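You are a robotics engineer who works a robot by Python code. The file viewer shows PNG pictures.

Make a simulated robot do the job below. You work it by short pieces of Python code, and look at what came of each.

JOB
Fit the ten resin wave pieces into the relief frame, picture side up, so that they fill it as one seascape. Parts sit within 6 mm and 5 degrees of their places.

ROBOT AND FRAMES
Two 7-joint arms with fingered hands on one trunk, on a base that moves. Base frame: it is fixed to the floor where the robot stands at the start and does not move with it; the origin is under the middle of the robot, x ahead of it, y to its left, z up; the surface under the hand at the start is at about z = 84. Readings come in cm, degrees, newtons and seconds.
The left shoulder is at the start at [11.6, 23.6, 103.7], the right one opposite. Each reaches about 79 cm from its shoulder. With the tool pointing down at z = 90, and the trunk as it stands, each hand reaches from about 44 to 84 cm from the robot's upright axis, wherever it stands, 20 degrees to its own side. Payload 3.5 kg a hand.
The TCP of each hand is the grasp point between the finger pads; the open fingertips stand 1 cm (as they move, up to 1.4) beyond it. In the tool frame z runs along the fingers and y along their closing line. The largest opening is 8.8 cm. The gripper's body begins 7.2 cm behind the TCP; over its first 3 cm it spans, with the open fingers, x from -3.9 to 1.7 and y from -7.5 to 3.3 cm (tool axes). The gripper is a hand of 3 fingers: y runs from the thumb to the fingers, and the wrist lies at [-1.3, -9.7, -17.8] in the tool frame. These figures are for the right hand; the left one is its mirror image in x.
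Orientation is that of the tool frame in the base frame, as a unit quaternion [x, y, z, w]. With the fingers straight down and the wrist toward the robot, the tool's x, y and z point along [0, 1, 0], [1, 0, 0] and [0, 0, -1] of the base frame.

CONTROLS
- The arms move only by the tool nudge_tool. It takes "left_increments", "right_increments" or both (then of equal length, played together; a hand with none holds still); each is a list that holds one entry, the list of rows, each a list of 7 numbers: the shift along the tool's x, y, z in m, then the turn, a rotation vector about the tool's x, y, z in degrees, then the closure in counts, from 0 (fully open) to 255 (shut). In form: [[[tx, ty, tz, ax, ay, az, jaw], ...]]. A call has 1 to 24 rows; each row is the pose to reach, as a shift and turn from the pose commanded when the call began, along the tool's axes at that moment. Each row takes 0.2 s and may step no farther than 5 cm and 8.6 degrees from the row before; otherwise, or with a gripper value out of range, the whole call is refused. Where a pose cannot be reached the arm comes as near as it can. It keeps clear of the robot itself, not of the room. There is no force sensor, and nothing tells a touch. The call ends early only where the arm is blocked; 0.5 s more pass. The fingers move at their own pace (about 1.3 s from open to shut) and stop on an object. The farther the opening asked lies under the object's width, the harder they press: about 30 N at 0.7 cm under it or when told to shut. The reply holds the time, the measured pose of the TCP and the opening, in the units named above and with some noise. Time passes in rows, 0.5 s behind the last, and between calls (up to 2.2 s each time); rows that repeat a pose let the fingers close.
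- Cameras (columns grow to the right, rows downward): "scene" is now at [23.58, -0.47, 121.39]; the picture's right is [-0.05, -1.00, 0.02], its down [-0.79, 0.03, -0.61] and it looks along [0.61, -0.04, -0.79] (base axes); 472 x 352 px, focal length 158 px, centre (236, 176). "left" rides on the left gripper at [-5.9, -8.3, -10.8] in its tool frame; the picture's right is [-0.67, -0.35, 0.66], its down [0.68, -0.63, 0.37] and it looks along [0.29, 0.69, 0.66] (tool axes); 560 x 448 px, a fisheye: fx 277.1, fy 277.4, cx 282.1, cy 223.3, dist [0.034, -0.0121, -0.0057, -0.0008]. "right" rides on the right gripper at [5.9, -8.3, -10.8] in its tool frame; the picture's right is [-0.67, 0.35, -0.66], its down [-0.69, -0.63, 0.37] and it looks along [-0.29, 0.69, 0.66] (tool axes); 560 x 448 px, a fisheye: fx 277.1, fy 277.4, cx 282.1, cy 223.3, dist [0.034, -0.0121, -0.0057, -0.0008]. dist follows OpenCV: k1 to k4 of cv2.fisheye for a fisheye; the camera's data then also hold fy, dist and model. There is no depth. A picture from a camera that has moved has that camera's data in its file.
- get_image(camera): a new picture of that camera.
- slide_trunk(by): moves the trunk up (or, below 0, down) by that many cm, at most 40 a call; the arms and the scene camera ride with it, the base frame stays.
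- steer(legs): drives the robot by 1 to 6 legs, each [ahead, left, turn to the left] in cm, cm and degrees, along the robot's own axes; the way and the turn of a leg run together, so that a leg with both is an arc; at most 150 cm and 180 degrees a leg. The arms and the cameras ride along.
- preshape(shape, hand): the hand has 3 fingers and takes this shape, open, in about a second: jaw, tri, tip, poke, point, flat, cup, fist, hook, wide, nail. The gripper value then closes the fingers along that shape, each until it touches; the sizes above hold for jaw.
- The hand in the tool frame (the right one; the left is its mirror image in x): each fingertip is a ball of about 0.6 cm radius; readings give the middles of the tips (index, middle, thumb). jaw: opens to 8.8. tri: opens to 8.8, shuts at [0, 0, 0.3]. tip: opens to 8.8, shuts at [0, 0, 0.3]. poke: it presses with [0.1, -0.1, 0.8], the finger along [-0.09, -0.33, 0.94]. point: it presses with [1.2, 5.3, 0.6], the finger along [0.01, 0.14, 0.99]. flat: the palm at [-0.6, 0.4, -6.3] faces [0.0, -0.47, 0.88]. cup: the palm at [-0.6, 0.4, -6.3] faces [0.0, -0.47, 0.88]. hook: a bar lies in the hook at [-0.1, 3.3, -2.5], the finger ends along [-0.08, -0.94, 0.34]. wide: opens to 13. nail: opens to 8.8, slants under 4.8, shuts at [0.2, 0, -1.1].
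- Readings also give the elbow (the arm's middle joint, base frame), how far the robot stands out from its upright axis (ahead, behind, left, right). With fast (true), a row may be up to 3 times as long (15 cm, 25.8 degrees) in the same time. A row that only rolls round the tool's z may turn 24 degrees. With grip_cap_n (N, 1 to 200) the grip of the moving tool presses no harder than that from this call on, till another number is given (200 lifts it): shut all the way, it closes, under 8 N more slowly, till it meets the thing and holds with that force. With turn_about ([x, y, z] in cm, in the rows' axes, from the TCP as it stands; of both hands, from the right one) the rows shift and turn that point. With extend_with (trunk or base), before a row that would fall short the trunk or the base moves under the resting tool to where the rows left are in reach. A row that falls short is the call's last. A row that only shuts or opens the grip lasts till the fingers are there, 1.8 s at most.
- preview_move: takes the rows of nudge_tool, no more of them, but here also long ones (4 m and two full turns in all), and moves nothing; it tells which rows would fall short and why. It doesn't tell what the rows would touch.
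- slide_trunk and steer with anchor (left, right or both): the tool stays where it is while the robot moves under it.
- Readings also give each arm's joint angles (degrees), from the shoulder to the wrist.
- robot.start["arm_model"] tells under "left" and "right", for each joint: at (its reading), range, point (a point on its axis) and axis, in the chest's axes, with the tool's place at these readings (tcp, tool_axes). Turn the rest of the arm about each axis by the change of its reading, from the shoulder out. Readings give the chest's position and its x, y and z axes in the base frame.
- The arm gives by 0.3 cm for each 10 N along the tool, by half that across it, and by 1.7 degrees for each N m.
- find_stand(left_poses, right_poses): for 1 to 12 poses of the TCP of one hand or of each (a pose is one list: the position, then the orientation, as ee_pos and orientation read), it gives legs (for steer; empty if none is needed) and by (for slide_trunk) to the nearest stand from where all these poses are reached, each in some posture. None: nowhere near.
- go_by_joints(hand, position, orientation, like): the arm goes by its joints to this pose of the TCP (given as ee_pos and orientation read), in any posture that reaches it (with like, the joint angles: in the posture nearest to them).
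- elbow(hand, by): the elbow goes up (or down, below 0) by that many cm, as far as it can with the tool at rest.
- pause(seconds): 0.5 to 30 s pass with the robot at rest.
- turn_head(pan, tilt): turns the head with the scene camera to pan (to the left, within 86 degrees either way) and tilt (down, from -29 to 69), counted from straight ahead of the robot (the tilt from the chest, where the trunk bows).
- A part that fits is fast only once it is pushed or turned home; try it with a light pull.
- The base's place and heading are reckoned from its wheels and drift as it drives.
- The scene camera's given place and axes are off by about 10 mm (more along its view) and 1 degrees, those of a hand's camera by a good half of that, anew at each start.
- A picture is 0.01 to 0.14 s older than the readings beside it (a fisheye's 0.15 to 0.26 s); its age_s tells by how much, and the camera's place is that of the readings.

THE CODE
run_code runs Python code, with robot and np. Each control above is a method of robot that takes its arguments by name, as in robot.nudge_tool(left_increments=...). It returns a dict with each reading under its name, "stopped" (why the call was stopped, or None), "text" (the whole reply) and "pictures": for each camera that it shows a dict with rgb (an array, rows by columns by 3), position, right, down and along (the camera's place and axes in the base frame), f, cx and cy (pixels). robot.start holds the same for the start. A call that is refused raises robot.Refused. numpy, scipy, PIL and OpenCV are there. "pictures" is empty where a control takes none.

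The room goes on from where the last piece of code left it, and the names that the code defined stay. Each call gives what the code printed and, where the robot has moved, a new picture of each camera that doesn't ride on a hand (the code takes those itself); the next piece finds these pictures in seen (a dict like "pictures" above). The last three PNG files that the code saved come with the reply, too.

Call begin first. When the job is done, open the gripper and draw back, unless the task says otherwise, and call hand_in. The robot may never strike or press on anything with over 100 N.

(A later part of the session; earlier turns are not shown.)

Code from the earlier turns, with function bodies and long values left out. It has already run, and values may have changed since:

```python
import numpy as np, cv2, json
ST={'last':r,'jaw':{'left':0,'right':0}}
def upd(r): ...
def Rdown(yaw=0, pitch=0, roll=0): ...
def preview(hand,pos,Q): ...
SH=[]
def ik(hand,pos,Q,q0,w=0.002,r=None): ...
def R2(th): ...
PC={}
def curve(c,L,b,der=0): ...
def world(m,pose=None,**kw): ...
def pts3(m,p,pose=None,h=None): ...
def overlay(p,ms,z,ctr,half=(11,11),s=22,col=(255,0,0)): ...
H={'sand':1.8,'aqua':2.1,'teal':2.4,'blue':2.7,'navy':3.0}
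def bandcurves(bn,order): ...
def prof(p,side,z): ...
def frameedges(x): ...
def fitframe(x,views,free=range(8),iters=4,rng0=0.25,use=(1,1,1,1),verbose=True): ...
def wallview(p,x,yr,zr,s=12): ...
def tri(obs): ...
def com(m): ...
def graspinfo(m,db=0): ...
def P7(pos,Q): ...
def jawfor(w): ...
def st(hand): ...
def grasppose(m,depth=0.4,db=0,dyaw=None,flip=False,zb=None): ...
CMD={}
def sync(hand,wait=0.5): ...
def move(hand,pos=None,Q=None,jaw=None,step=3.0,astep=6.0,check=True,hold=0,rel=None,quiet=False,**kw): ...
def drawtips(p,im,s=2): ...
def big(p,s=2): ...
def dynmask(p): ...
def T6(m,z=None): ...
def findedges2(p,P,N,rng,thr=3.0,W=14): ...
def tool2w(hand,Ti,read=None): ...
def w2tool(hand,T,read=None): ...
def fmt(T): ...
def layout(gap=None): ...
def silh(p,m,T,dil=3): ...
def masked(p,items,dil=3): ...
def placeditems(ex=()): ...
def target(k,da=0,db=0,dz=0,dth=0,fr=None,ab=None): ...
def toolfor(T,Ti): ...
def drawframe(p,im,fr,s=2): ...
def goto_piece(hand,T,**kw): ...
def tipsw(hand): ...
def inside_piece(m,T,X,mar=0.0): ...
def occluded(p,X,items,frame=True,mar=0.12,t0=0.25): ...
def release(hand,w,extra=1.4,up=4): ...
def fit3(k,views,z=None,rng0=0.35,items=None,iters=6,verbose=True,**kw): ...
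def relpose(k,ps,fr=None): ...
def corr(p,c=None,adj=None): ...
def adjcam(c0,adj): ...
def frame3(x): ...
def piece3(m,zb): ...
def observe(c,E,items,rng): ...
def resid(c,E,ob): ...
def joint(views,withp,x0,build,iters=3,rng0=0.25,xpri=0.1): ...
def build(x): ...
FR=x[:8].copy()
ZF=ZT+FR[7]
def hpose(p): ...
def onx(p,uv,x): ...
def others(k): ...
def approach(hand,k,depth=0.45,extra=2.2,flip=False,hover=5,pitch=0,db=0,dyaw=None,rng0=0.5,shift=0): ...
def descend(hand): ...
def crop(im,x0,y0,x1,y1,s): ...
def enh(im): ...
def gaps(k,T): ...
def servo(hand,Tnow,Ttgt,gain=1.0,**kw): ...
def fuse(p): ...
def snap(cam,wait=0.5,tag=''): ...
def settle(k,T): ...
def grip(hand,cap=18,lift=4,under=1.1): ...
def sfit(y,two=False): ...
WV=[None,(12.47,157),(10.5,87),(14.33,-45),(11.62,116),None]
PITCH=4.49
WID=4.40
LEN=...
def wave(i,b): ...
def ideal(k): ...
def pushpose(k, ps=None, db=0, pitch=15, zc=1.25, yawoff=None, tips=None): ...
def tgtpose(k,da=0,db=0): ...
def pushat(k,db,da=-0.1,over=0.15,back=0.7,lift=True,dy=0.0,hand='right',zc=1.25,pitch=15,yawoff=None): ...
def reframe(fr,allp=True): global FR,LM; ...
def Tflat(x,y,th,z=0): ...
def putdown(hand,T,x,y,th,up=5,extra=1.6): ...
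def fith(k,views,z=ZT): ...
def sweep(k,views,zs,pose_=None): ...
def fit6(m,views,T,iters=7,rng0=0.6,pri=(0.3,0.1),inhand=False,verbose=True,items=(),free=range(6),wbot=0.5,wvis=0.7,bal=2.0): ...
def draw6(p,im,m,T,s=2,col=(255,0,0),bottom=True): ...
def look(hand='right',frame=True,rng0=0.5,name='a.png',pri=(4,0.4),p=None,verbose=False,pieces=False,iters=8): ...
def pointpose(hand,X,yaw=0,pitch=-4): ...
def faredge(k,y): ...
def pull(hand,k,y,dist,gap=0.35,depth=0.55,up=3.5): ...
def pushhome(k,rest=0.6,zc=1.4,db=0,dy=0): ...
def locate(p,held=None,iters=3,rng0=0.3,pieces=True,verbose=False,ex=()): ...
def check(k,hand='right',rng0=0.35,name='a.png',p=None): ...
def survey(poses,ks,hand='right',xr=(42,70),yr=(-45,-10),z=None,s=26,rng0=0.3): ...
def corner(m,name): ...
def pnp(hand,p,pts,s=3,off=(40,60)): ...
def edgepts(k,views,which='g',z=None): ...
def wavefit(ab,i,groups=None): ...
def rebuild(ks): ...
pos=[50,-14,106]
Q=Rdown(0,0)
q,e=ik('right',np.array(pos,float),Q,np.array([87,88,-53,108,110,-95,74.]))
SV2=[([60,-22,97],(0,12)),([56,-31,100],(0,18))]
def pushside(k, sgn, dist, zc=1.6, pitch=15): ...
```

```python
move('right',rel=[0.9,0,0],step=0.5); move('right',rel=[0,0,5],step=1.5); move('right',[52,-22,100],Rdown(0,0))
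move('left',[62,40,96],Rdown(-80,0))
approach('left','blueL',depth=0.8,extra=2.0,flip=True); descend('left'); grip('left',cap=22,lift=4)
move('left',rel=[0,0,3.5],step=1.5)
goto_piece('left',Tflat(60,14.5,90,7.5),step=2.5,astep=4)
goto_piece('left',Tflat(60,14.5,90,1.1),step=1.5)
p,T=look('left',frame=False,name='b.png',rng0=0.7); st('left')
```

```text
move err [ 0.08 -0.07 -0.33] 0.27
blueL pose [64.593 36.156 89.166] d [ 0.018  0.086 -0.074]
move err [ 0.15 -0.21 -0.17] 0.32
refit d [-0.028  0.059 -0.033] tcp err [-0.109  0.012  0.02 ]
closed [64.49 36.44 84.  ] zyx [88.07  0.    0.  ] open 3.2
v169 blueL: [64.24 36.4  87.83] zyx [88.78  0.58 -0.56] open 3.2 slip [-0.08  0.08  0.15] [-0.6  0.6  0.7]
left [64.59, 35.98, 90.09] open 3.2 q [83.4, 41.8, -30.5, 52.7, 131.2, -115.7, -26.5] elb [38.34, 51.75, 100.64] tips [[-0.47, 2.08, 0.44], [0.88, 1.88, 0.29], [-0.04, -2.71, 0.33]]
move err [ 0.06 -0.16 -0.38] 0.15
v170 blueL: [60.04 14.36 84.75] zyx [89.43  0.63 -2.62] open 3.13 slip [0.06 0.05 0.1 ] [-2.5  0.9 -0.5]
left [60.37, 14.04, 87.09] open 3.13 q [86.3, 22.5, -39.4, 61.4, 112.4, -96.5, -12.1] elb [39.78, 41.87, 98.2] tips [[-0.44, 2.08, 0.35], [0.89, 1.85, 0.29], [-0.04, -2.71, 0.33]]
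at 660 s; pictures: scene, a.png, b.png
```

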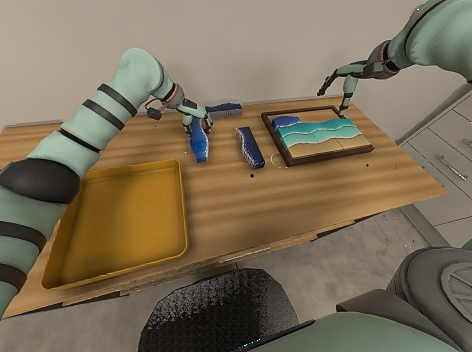

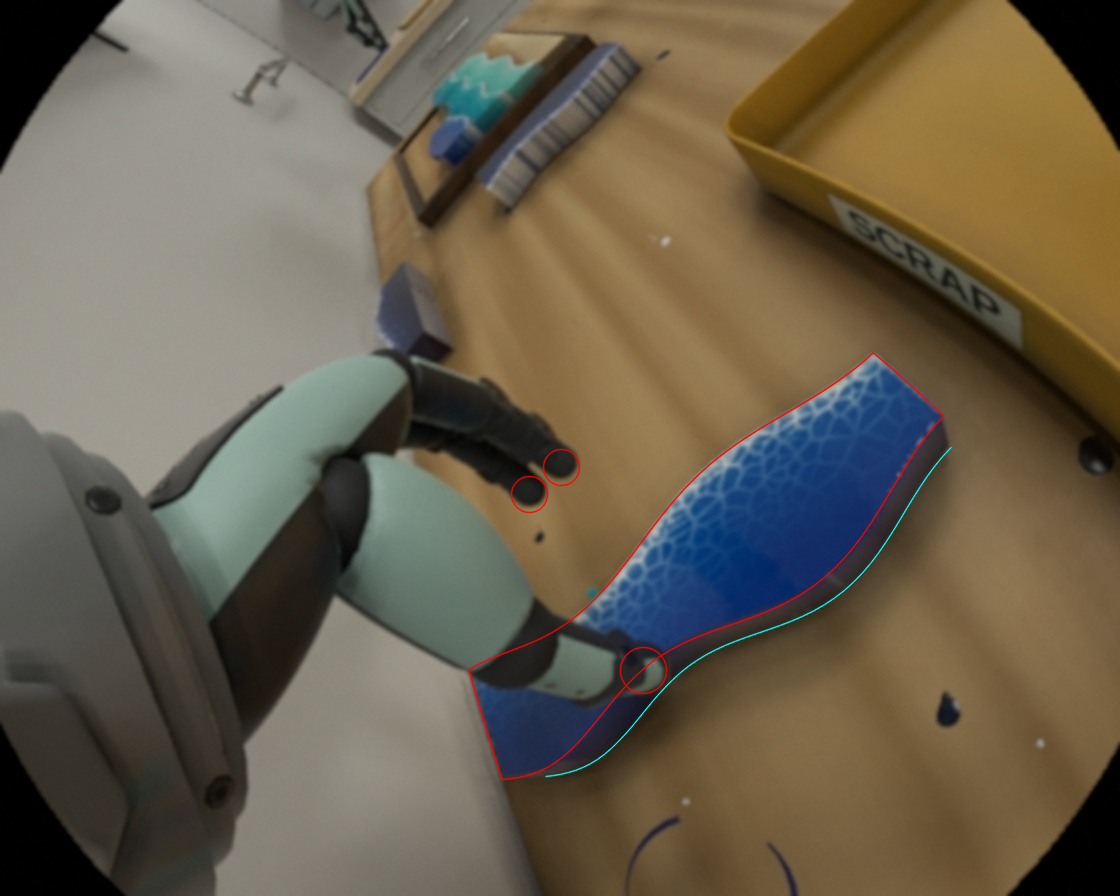

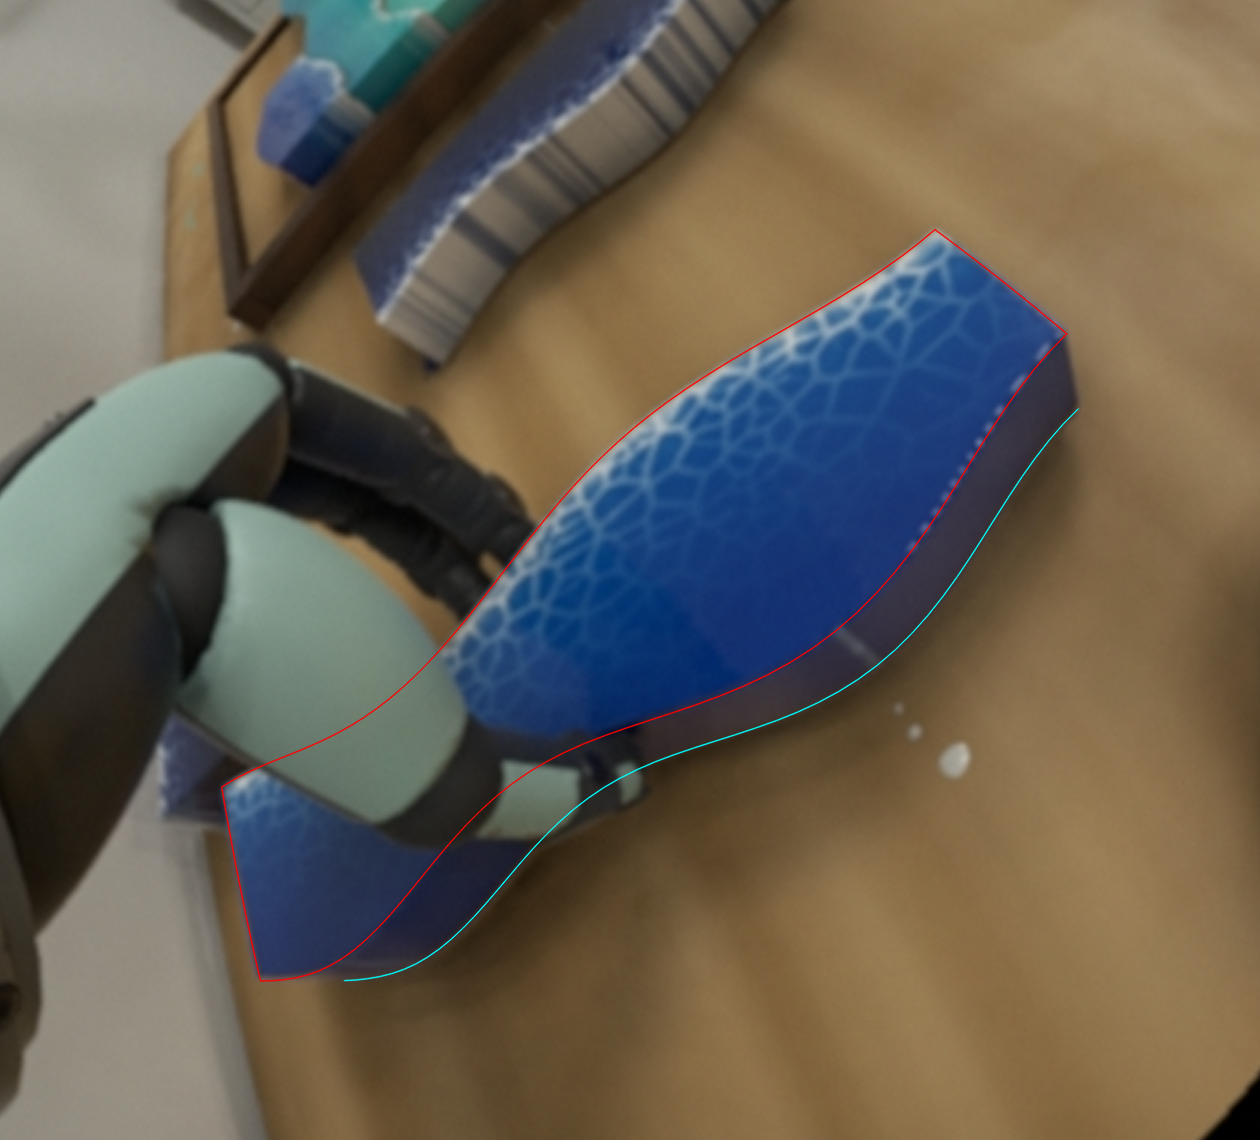

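```python
putdown('left',T,60,14.5,90)
pa=snap('left'); PC['blueL']['pose']=fit3('blueL',[pa],rng0=0.5,items=[],verbose=False); print(PC['blueL']['pose'])
move('left',rel=[0,0,5],jaw=0); move('left',[54,52,99],Rdown(-20,0))
move('right',[56,0,97],Rdown(45,0)); move('right',[60,13,95],Rdown(88,0)); st('right')
approach('right','blueL',depth=0.7,extra=2.0,db=0.1); descend('right'); grip('right',cap=25)
move('right',rel=[0,0,4],step=1.5)
goto_piece('right',Tflat(58,-8,45,8.5),step=2.5,astep=4)
goto_piece('right',target('blueL',1.7,-0.2,6.5),step=2.5,astep=4)
goto_piece('right',target('blueL',1.7,-0.2,3.6),step=1.2); st('right')
p,T=look(name='b.png',rng0=0.8,pieces=True)
```

```text
move err [ 0.11 -0.14 -0.28] 0.33
move err [ 0.04  0.   -0.39] 0.39
[59.922 14.601 89.95 ]
move err [ 0.17 -0.47 -0.01] 0.04
move err [0.24 0.02 0.39] 0.42
right [60.24, 13.02, 95.39] open 8.16 q [96.3, 42.2, -52.4, 70.4, 134.0, -93.2, -12.3] elb [39.81, -15.03, 105.64] tips [[0.45, 4.8, 0.28], [-0.86, 5.08, 0.25], [0.06, -4.98, 0.1]]
move err [ 0.26 -0.03  0.18] 0.62
blueL pose [60.284 14.563 90.038] d [ 0.362 -0.038  0.089]
move err [0.13 0.11 0.25] 0.59
refit d [ 0.032  0.059 -0.021] tcp err [-0.064 -0.02  -0.15 ]
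tcp err [0.046 0.07  0.08 ]
closed [60.25 14.69 84.  ] zyx [90.19  0.    0.  ] open 3.31
v175 blueL: [60.12 14.61 87.9 ] zyx [89.77 -0.35  0.3 ] open 3.32 slip [0.04 0.01 0.07] [ 0.2 -0.3 -0.4]
right [60.27, 14.26, 90.24] open 3.32 q [91.3, 38.6, -51.8, 69.1, 129.5, -90.4, -17.5] elb [39.78, -13.92, 102.51] tips [[0.38, 2.46, 0.24], [-0.87, 2.34, 0.33], [0.03, -2.34, 0.13]]
right [61.79, -32.71, 91.34] open 3.32 q [70.2, 89.1, -50.5, 76.0, 109.2, -64.8, 23.8] elb [22.99, -33.65, 107.83] tips [[0.53, 2.5, 0.32], [-0.88, 2.28, 0.32], [0.02, -2.29, 0.23]]
v176 blueL: piece-LAY [ 1.7  -0.06] z 3.44 yaw 2.27 pitch 1.61 roll -0.67 | adj [-0.05  0.06 -0.09 -0.03  0.08  0.05] tcp-cmd [-0.06  0.08 -0.09] open 3.32 tipz [5.55 5.56 5.68] slip [0.06 0.07 0.07] [-0.8  1.4  2.3]
    gaps {'right': -0.07, 'blueS': 0.19}
at 699 s; pictures: scene, a.png, b.png
```

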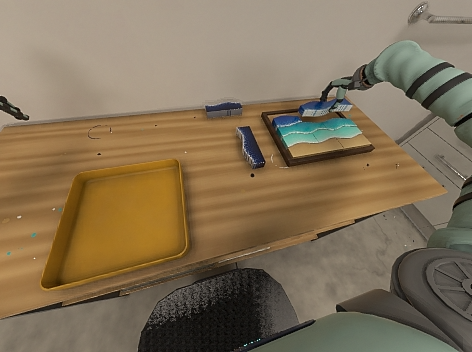

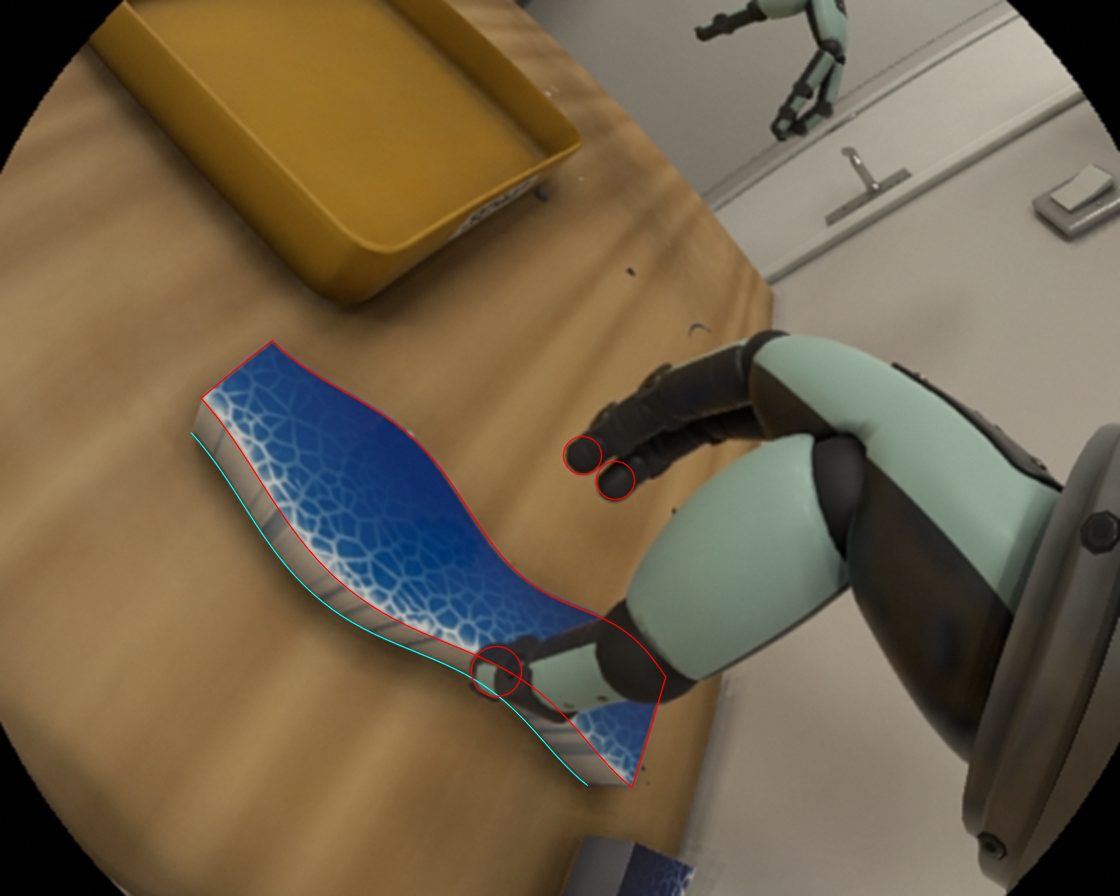

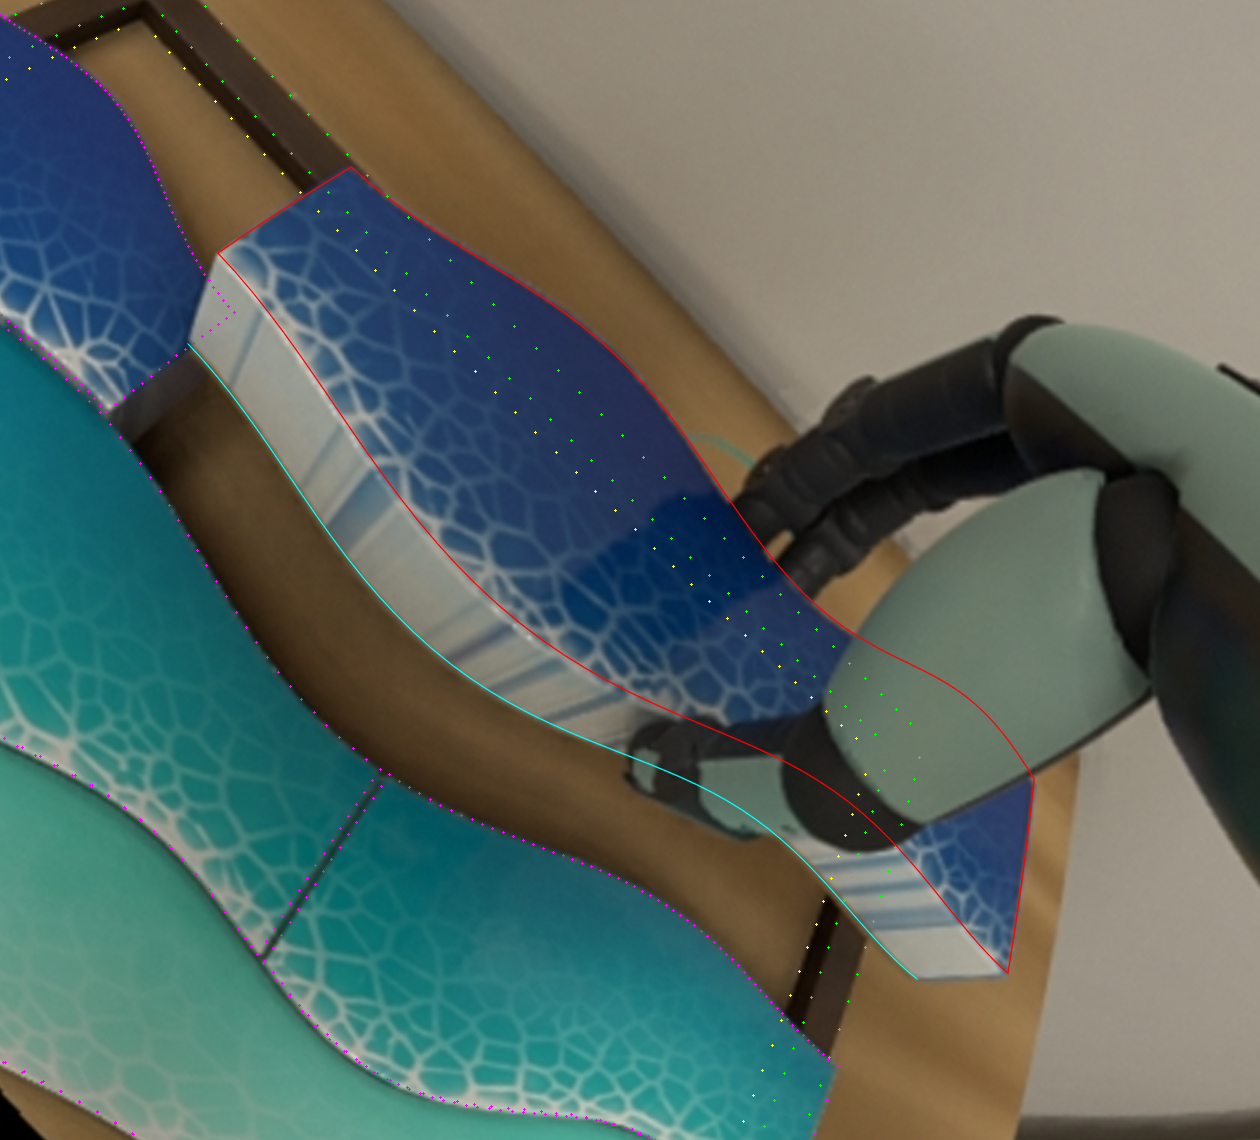

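```python
servo('right',T,target('blueL',1.6,-0.22,3.1),step=0.6)
p,T=look(name=None,pieces=True)
servo('right',T,target('blueL',1.6,-0.2,1.25),step=0.6)
p,T=look(name=None,pieces=True)
servo('right',T,target('blueL',1.6,0.0,1.05),step=0.2)
p,T=look(pieces=True)
```

```text
v177 blueL: piece-LAY [ 1.57 -0.11] z 3.02 yaw -1.03 pitch -0.16 roll 0.04 | adj [-0.    0.   -0.09 -0.1   0.04  0.07] tcp-cmd [-0.1   0.17 -0.17] open 3.32 tipz [5.27 5.17 5.06] slip [ 0.02 -0.    0.  ] [-0.1  0.  -1.1]
    gaps {'right': -0.06, 'blueS': 0.2}
v178 blueL: piece-LAY [ 1.58 -0.25] z 1.31 yaw -1.69 pitch -1.22 roll 0.77 | adj [-0.08  0.04 -0.07 -0.07  0.09  0.07] tcp-cmd [-0.1   0.09 -0.18] open 3.33 tipz [3.49 3.46 3.36] slip [ 0.03 -0.03 -0.07] [ 0.7 -1.2 -1.5]
    gaps {'right': -0.23, 'blueS': 0.33}
v179 blueL: piece-LAY [ 1.65 -0.1 ] z 1.18 yaw 0.85 pitch -0.14 roll 0.00 | adj [ 0.05 -0.   -0.12 -0.1  -0.   -0.02] tcp-cmd [-0.07  0.04 -0.06] open 3.33 tipz [3.29 3.29 3.27] slip [-0.05  0.02 -0.01] [-0.1 -0.2  1.1]
    gaps {'right': -0.05, 'blueS': 0.22}
at 703 s; pictures: scene, a.png
```

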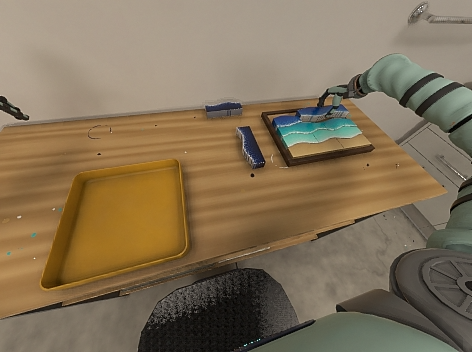

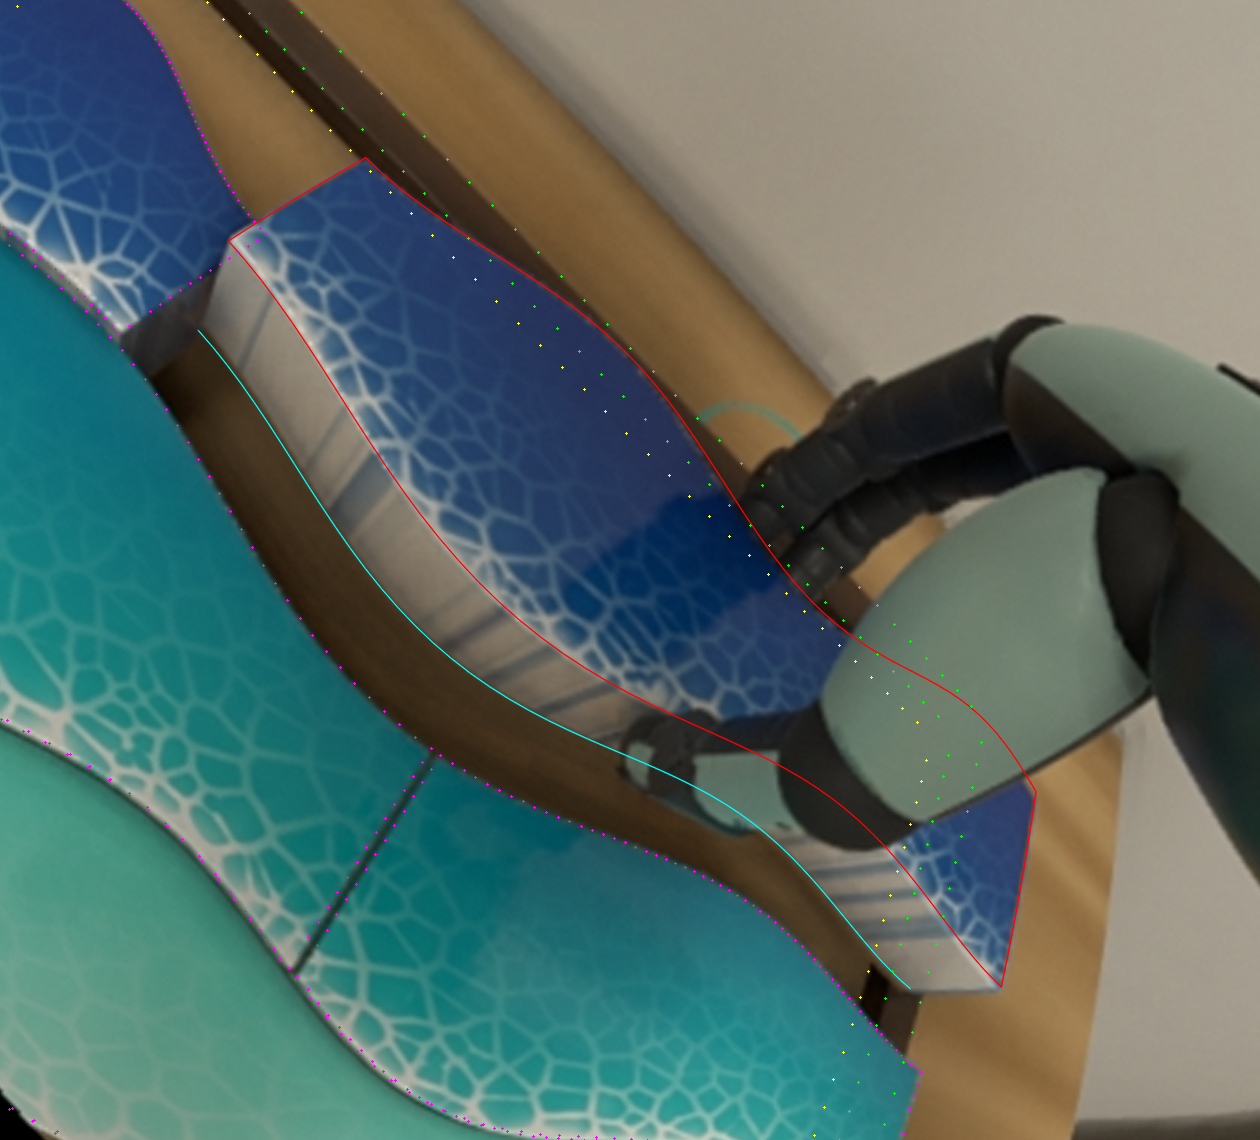

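```python
servo('right',T,target('blueL',1.6,0.05,1.0,dth=0.4),step=0.2)
p,T=look(pieces=True,name=None)
if gaps('blueL',T)['right']>0.02:
    servo('right',T,target('blueL',1.6,0.03,0.1,dth=T[1].as_euler('ZYX',degrees=True)[0]*0.5),step=0.2)
    p,T=look(pieces=True)
```

```text
v180 blueL: piece-LAY [ 1.56 -0.01] z 0.96 yaw 0.57 pitch 0.25 roll 0.10 | adj [-0.05  0.06 -0.09 -0.08 -0.    0.11] tcp-cmd [-0.08  0.04 -0.13] open 3.33 tipz [3.05 3.04 3.03] slip [-0.05 -0.03 -0.03] [ 0.1  0.3 -0.2]
    gaps {'right': 0.05, 'blueS': 0.13}
v181 blueL: piece-LAY [1.61 0.1 ] z 0.07 yaw -0.45 pitch -0.30 roll -0.39 | adj [-0.08 -0.02 -0.11 -0.11  0.02  0.01] tcp-cmd [-0.09  0.07 -0.09] open 3.33 tipz [2.23 2.22 2.27] slip [0.04 0.03 0.08] [-0.5 -0.6 -0.5]
    gaps {'right': 0.17, 'blueS': 0.01}
at 706 s; pictures: scene, a.png
```

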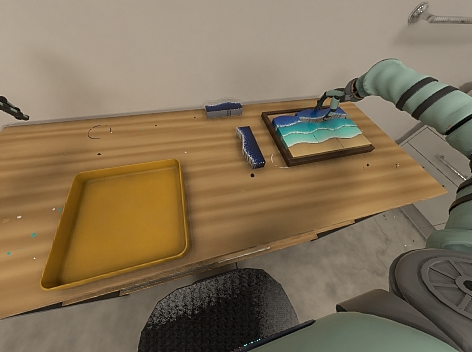

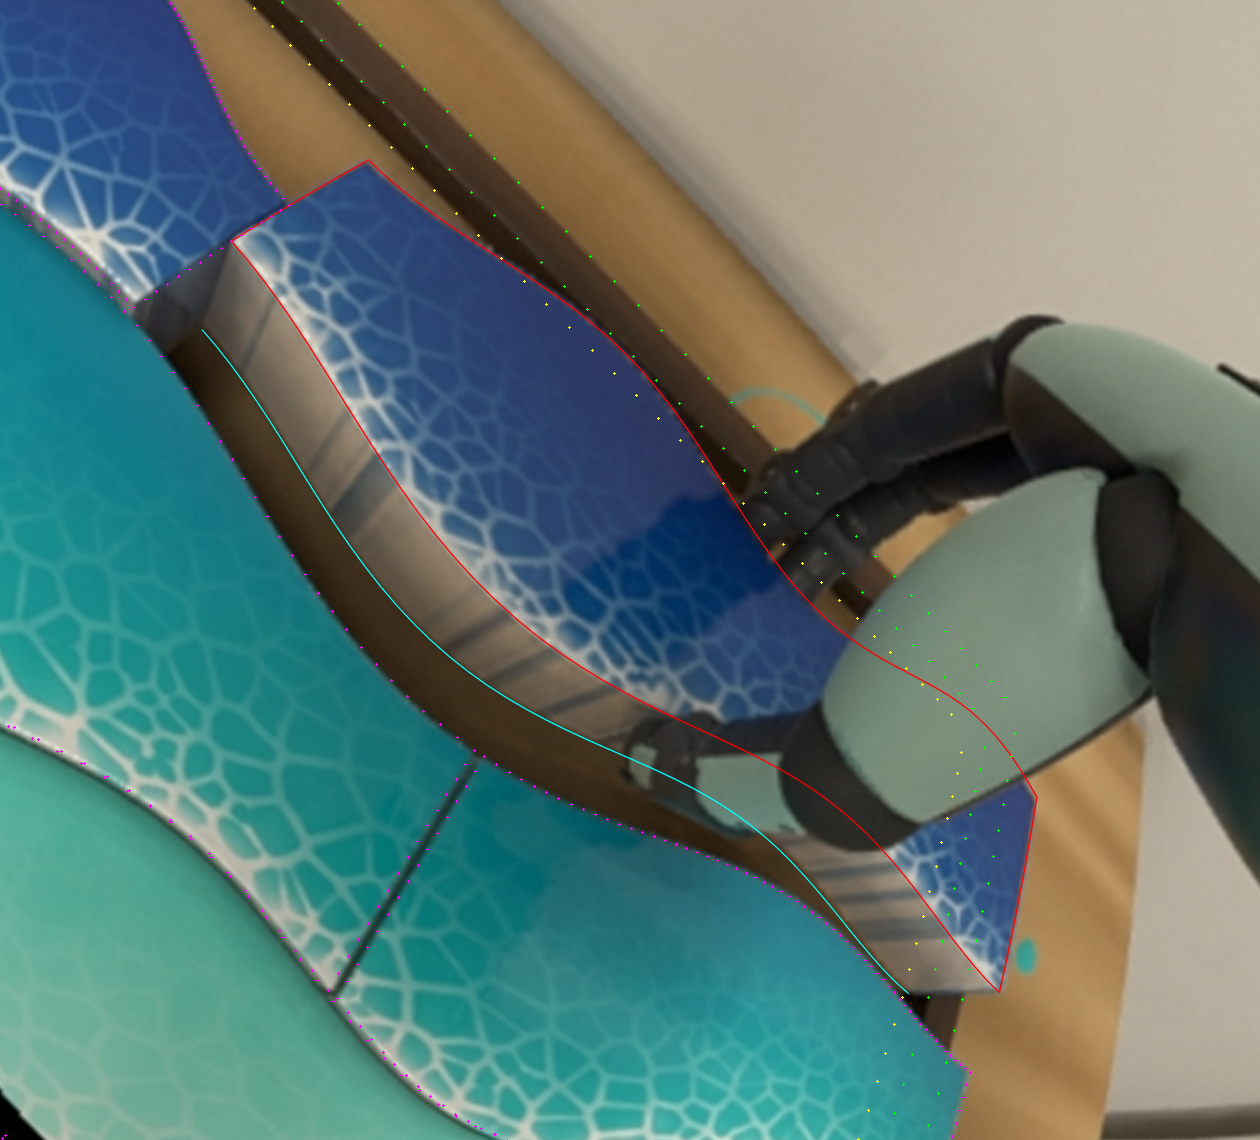

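```python
import inspect
print(st('right'))
```

```text
right [61.68, -32.32, 87.99] open 3.33 q [66.1, 88.4, -51.0, 77.4, 106.0, -58.9, 23.8] elb [22.83, -33.97, 107.17] tips [[0.5, 2.49, 0.24], [-0.91, 2.25, 0.24], [0.02, -2.25, 0.18]]
None
at 706 s; pictures: none, as the robot has not moved
```

```python
p,T=look('right',pieces=True)
```

```text
v182 blueL: piece-LAY [1.62 0.11] z 0.06 yaw -0.44 pitch -0.30 roll -0.39 | adj [-0.08 -0.02 -0.13 -0.13  0.01  0.02] tcp-cmd [-0.09  0.07 -0.09] open 3.33 tipz [2.22 2.22 2.27] slip [0.   0.01 0.  ] [-0. -0. -0.]
    gaps {'right': 0.18, 'blueS': 0.01}
at 706 s; pictures: scene, a.png
```

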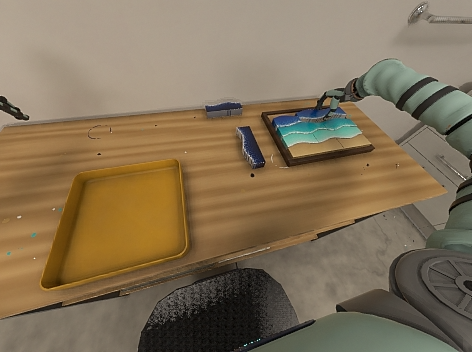

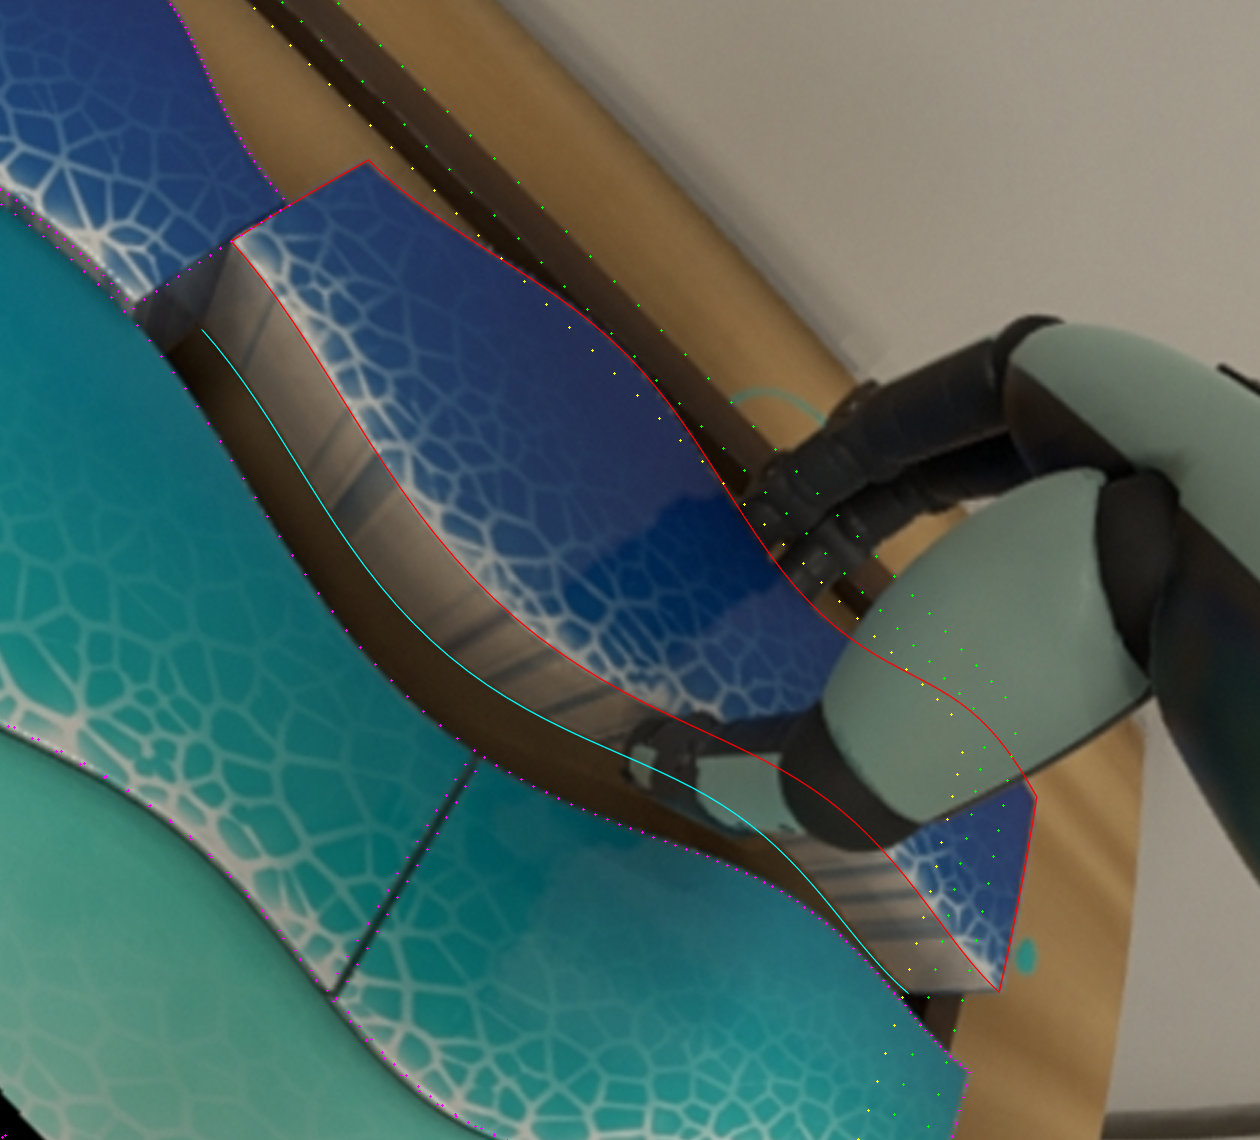

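```python
move('right',rel=[0,0,-0.1],step=0.15); release('right',4.05,extra=0.8,up=3); settle('blueL',T); p=pushhome('blueL',zc=1.6)
```

```text
v183 blueL rel [ 1.542  0.135 -0.317] {'right': 0.21, 'blueS': -0.02} tipz [4.33 4.18 7.06] adj [-0.04  0.03 -0.13 -0.06 -0.04  0.17]
v184 blueL rel [0.515 0.104 1.064] {'right': 0.14, 'tealS': 0.67, 'tealL': 0.58, 'blueS': 0.01} tipz [1.74 1.47 4.34] adj [-0.01  0.04 -0.13 -0.1  -0.02  0.13]
at 715 s; pictures: scene, a.png
```

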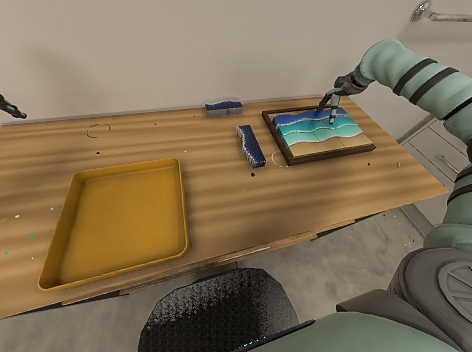

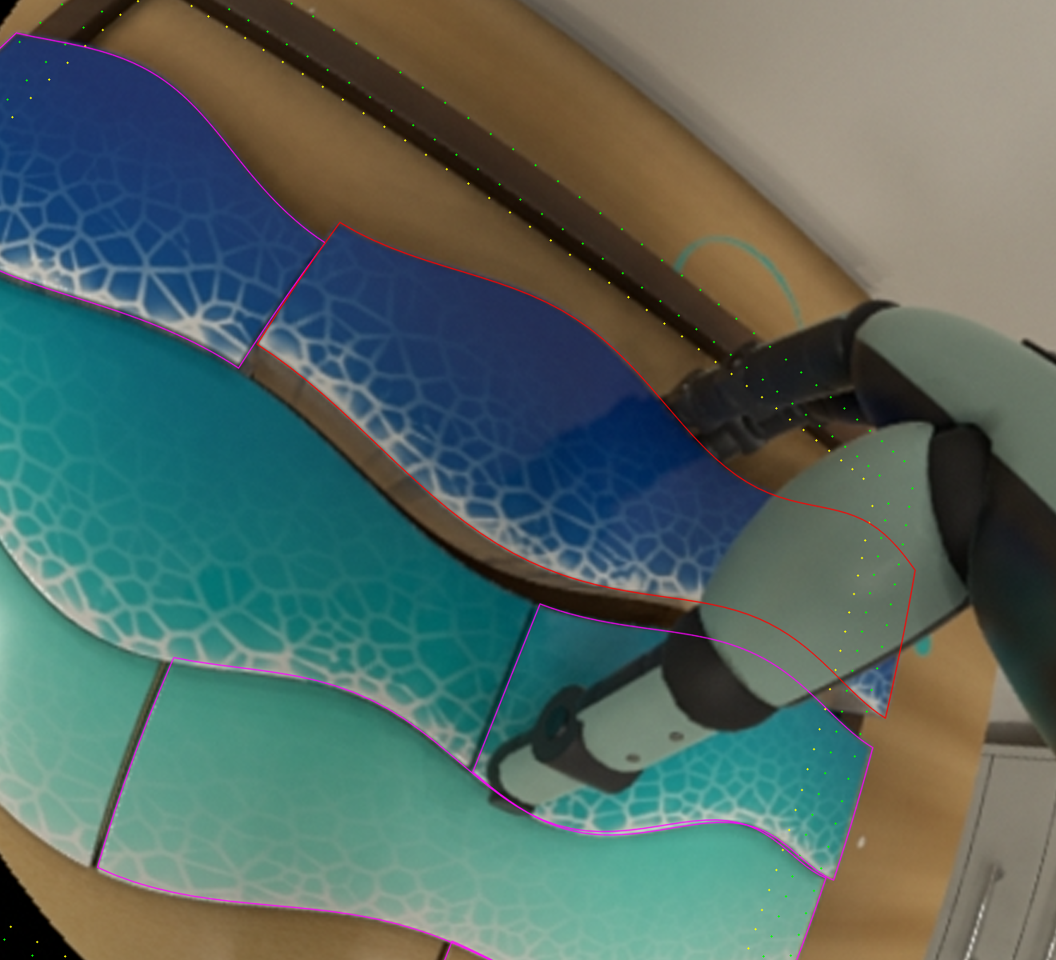

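```python
move('right',rel=[-0.6,0,0],step=0.15); PC['blueL']['pose'][0]-=0.6; p=check('blueL',name=None)
d=relpose('blueL',PC['blueL']['pose'])[0]
move('right',rel=[-(d+0.25+0.15),0,0],step=0.15); PC['blueL']['pose'][0]-=d+0.25; p=check('blueL')
```

```text
v185 blueL rel [0.085 0.198 0.627] {'right': 0.26, 'tealS': 0.31, 'tealL': 0.21, 'blueS': -0.09} tipz [1.71 1.6  4.3 ] adj [-0.02  0.04 -0.09 -0.09 -0.03  0.19]
v186 blueL rel [-0.215  0.208 -0.1  ] {'right': 0.29, 'tealS': -0.04, 'tealL': -0.02, 'blueS': -0.08} tipz [1.8  1.48 4.33] adj [ 0.01  0.03 -0.09 -0.05 -0.06  0.08]
at 718 s; pictures: scene, a.png
```

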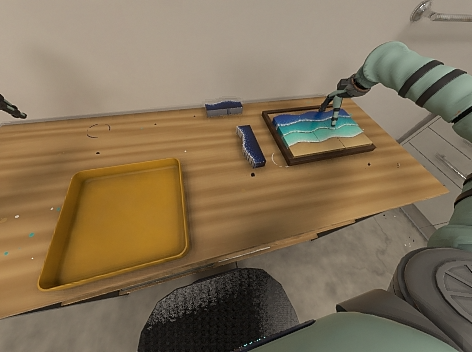

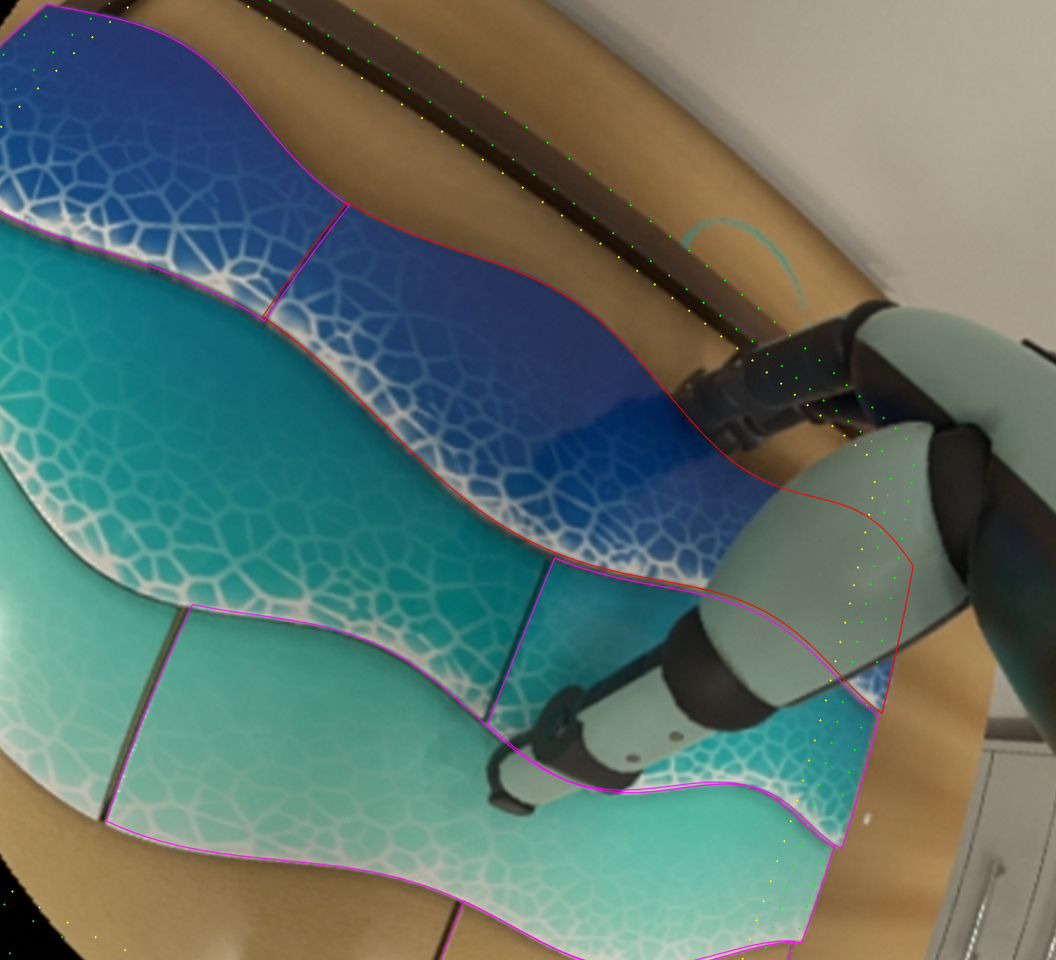

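```python
move('right',rel=[-0.1,0,0],step=0.1); p=check('blueL',name=None)
move('right',rel=[0.9,0,0],step=0.5); move('right',rel=[0,0,5],step=1.5)
print(SV2)
vs=survey(SV2,['tealL','tealS','blueS','blueL'])
```

```text
v187 blueL rel [-0.238  0.2   -0.15 ] {'right': 0.28, 'tealS': -0.07, 'tealL': -0.03, 'blueS': -0.08} tipz [1.62 1.37 4.33] adj [-0.08  0.03 -0.07 -0.11 -0.08  0.09]
[([60, -22, 97], (0, 12)), ([56, -31, 100], (0, 18))]
tealL rel [-0.108  0.002 -0.11 ] {'left': 0.08, 'aquaS': 0.02, 'aquaL': 0.0, 'tealS': 0.17, 'blueS': -0.06, 'blueL': -0.07}
tealS rel [-0.143 -0.085 -0.298] {'right': -0.01, 'aquaL': 0.02, 'tealL': 0.17, 'blueL': -0.06}
blueS rel [-0.225  0.059  0.018] {'left': 0.03, 'tealL': -0.06, 'blueL': -0.1}
blueL rel [-0.215  0.251 -0.022] {'right': 0.34, 'tealS': -0.06, 'tealL': -0.07, 'blueS': -0.1}
[array([ 0.  ,  0.01, -0.04, -0.05, -0.04,  0.05]), array([ 0.02,  0.01, -0.01, -0.03, -0.02,  0.03])]
at 726 s; pictures: scene, m1.png
```

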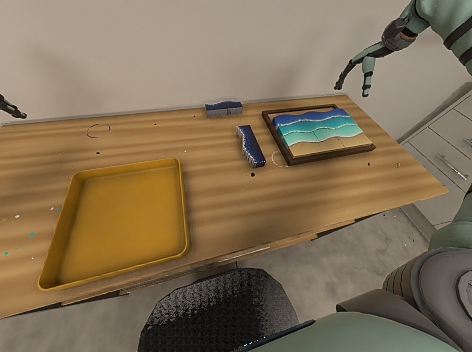

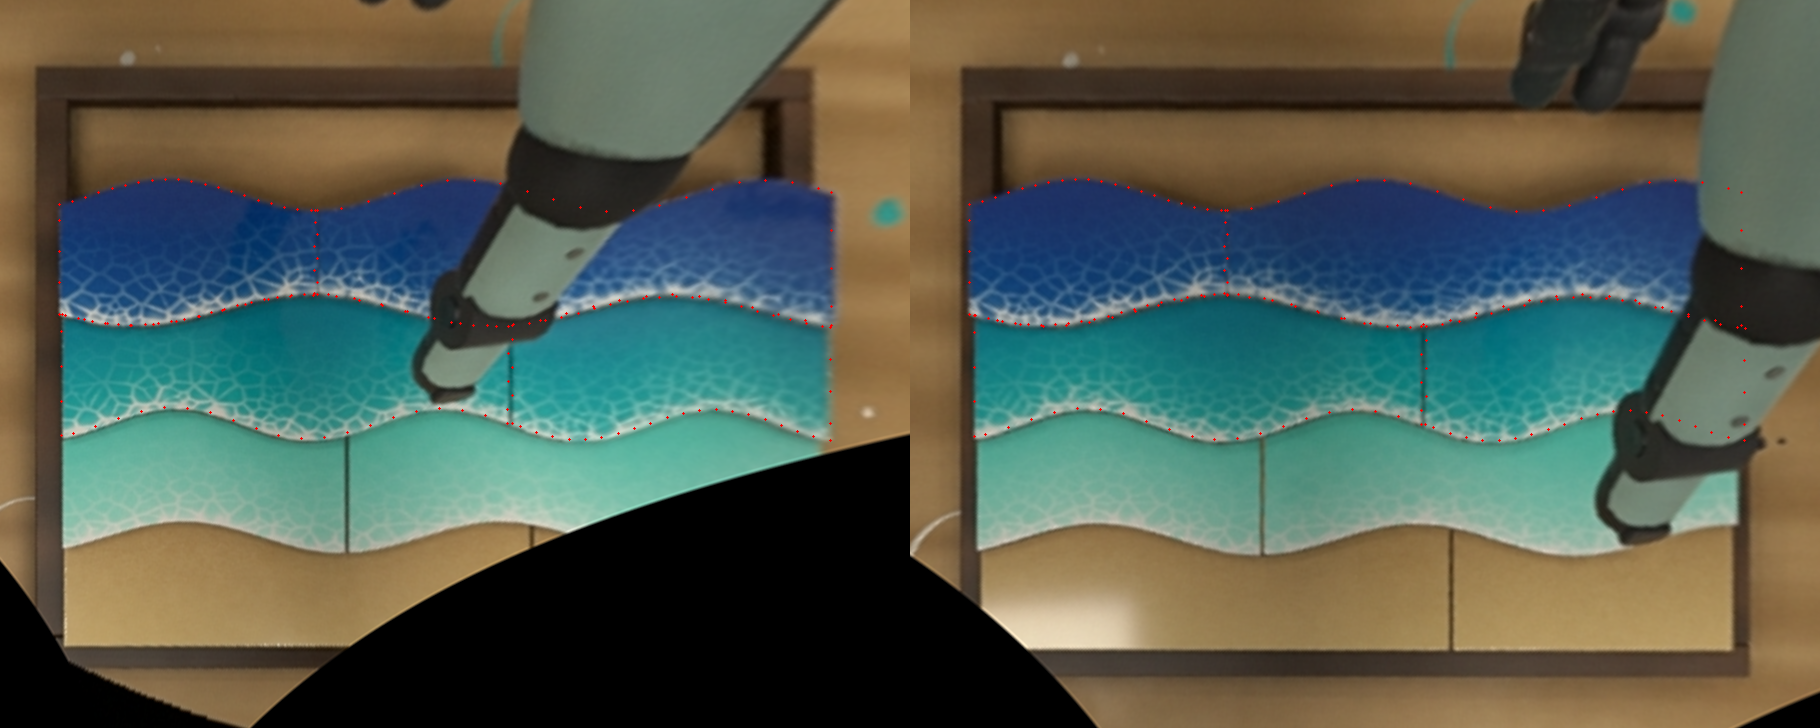

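```python
move('right',[56,-42,97],Rdown(0,15)); p=snap('right'); locate(p,pieces=False); vs.append(p)
A=[];G=[]
for gi,k in enumerate(['blueS','blueL']):
    Y=edgepts(k,vs,'g'); ab=(Y-FR[:2])@R2(FR[2]); rp=relpose(k,PC[k]['pose'])
    A.append(ab); G.append(np.full(len(ab),gi)); print(k,len(ab),rp)
ab=np.concatenate(A); g=np.concatenate(G)
s=wavefit(ab,4,g)
s0=wavefit(ab,4)
```

```text
blueS 98 [-0.225  0.059  0.018]
blueL 168 [-0.215  0.251 -0.022]
4 [ 11.466 108.008   0.604   6.491   6.486] 0.01768031539450224 266
4 [ 11.467 108.077   0.604   6.488] 0.017852388146188173 266
at 728 s; pictures: scene
```

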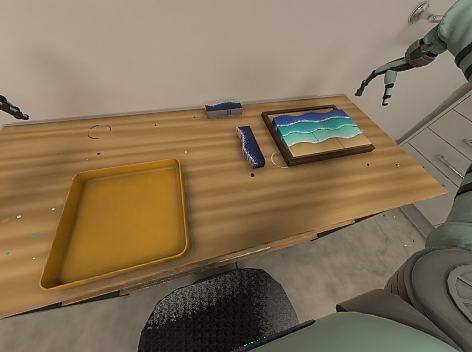

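```python
WV[4]=(11.51,111); print(WID,PITCH,LEN,H)
rebuild(['blueS','blueL','navyL','navyS'])
for k in ['blueS','blueL']:
    PC[k]['pose']=fit3(k,vs,rng0=0.3,verbose=False)
for k in ['blueS','blueL']: print(k,relpose(k,PC[k]['pose']),gaps(k,T6(PC[k],ZF)))
for k in ['navyL','navyS']:
    print(k,PC[k]['pose'],'com',com(PC[k]),gaps(k,target(k,da=-0.05)))
    for db in [-1.5,-1,-0.5,0,0.5,1,1.5]: print('  ',db,graspinfo(PC[k],db))
g,yaw,w=grasppose(PC['navyL'],depth=0.35,db=-0.6,dyaw=0); print(g,yaw,w)
move('right',[54,-20,101],Rdown(-20,0))
for yw in [-60,-80,yaw]:
    print(yw,preview('right',g+[0,0,6],Rdown(yw)))
```

```text
4.4 4.49 {'sandL': 18.68, 'sandS': 11.14, 'aquaS': 11.17, 'aquaL': 18.65, 'tealL': 17.41, 'tealS': 12.41, 'blueS': 9.94, 'blueL': 19.88, 'navyL': 16.17, 'navyS': 13.65} {'sand': 1.8, 'aqua': 2.1, 'teal': 2.4, 'blue': 2.7, 'navy': 3.0}
blueS [-0.215  0.046  0.119] {'left': 0.04, 'tealL': -0.05, 'blueL': 0.02}
blueL [-0.216  0.108 -0.066] {'right': 0.19, 'tealS': -0.03, 'tealL': -0.03, 'blueS': 0.02}
navyL [ 52.949  -1.08  -89.49 ] com [ 0.017 -0.012] {'far': 0.15, 'left': 0.09, 'blueS': 0.24, 'blueL': 0.21}
   -1.5 (array([-0.297, -1.512]), 4.99311305954251, -2.80103938896665, -0.0)
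   -1 (array([-0.274, -1.012]), 4.947145151580786, -7.651309381264944, -0.0)
   -0.5 (array([-0.23 , -0.512]), 4.860394336574002, -11.860442066019178, -0.0)
   0 (array([-0.17 , -0.012]), 4.7397842233181535, -15.097677372841545, -0.0)
   0.5 (array([-0.097,  0.488]), 4.593854135446184, -17.225301840177067, -0.0)
   1 (array([-0.017,  0.988]), 4.433658014866618, -18.099426355685917, -0.0)
   1.5 (array([0.065, 1.488]), 4.270967236342891, -17.74032885179268, -0.0)
navyS [  73.23     3.202 -179.348] com [0.008 0.136] {'far': 0.15, 'right': 0.09, 'blueL': 0.23}
   -1.5 (array([ 0.031, -1.364]), 4.3379284719260465, 18.04291064566848, -0.0)
   -1 (array([-0.051, -0.864]), 4.501125434507652, 17.89674260420374, -0.0)
   -0.5 (array([-0.128, -0.364]), 4.656758900097301, 16.47251043070195, -0.0)
   0 (array([-0.197,  0.136]), 4.793387218957322, 13.902275107553729, -0.0)
   0.5 (array([-0.25 ,  0.636]), 4.900981830003264, 10.192469709832148, -0.0)
   1 (array([-0.286,  1.136]), 4.971301014928859, 5.713021394573771, -0.0)
   1.5 (array([-0.3  ,  1.636]), 4.999585568118564, 0.6732372192009256, -0.0)
[52.335 -0.845 86.95 ] -89.49045219815412 4.880707754084925
-60 {'stopped': None, 'text': 'every row is in reach\nright fingertips at the last pose, as now bent (base frame): [[55.2, -4.9, 92.8], [53.9, -5.8, 92.6], [49.7, 3.4, 93.0]]', 'every row is in reach': '', 'right fingertips at the last pose, as now bent (base frame)': [[55.2, -4.9, 92.8], [53.9, -5.8, 92.6], [49.7, 3.4, 93.0]], 'pictures': {}}
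-80 {'stopped': None, 'text': 'every row is in reach\nright fingertips at the last pose, as now bent (base frame): [[53.7, -5.6, 92.8], [52.1, -6.0, 92.6], [51.4, 4.0, 93.0]]', 'every row is in reach': '', 'right fingertips at the last pose, as now bent (base frame)': [[53.7, -5.6, 92.8], [52.1, -6.0, 92.6], [51.4, 4.0, 93.0]], 'pictures': {}}
-89.49045219815412 {'stopped': None, 'text': 'every row is in reach\nright fingertips at the last pose, as now bent (base frame): [[52.9, -5.8, 92.8], [51.3, -5.9, 92.6], [52.2, 4.1, 93.0]]', 'every row is in reach': '', 'right fingertips at the last pose, as now bent (base frame)': [[52.9, -5.8, 92.8], [51.3, -5.9, 92.6], [52.2, 4.1, 93.0]], 'pictures': {}}
at 730 s; pictures: scene
```

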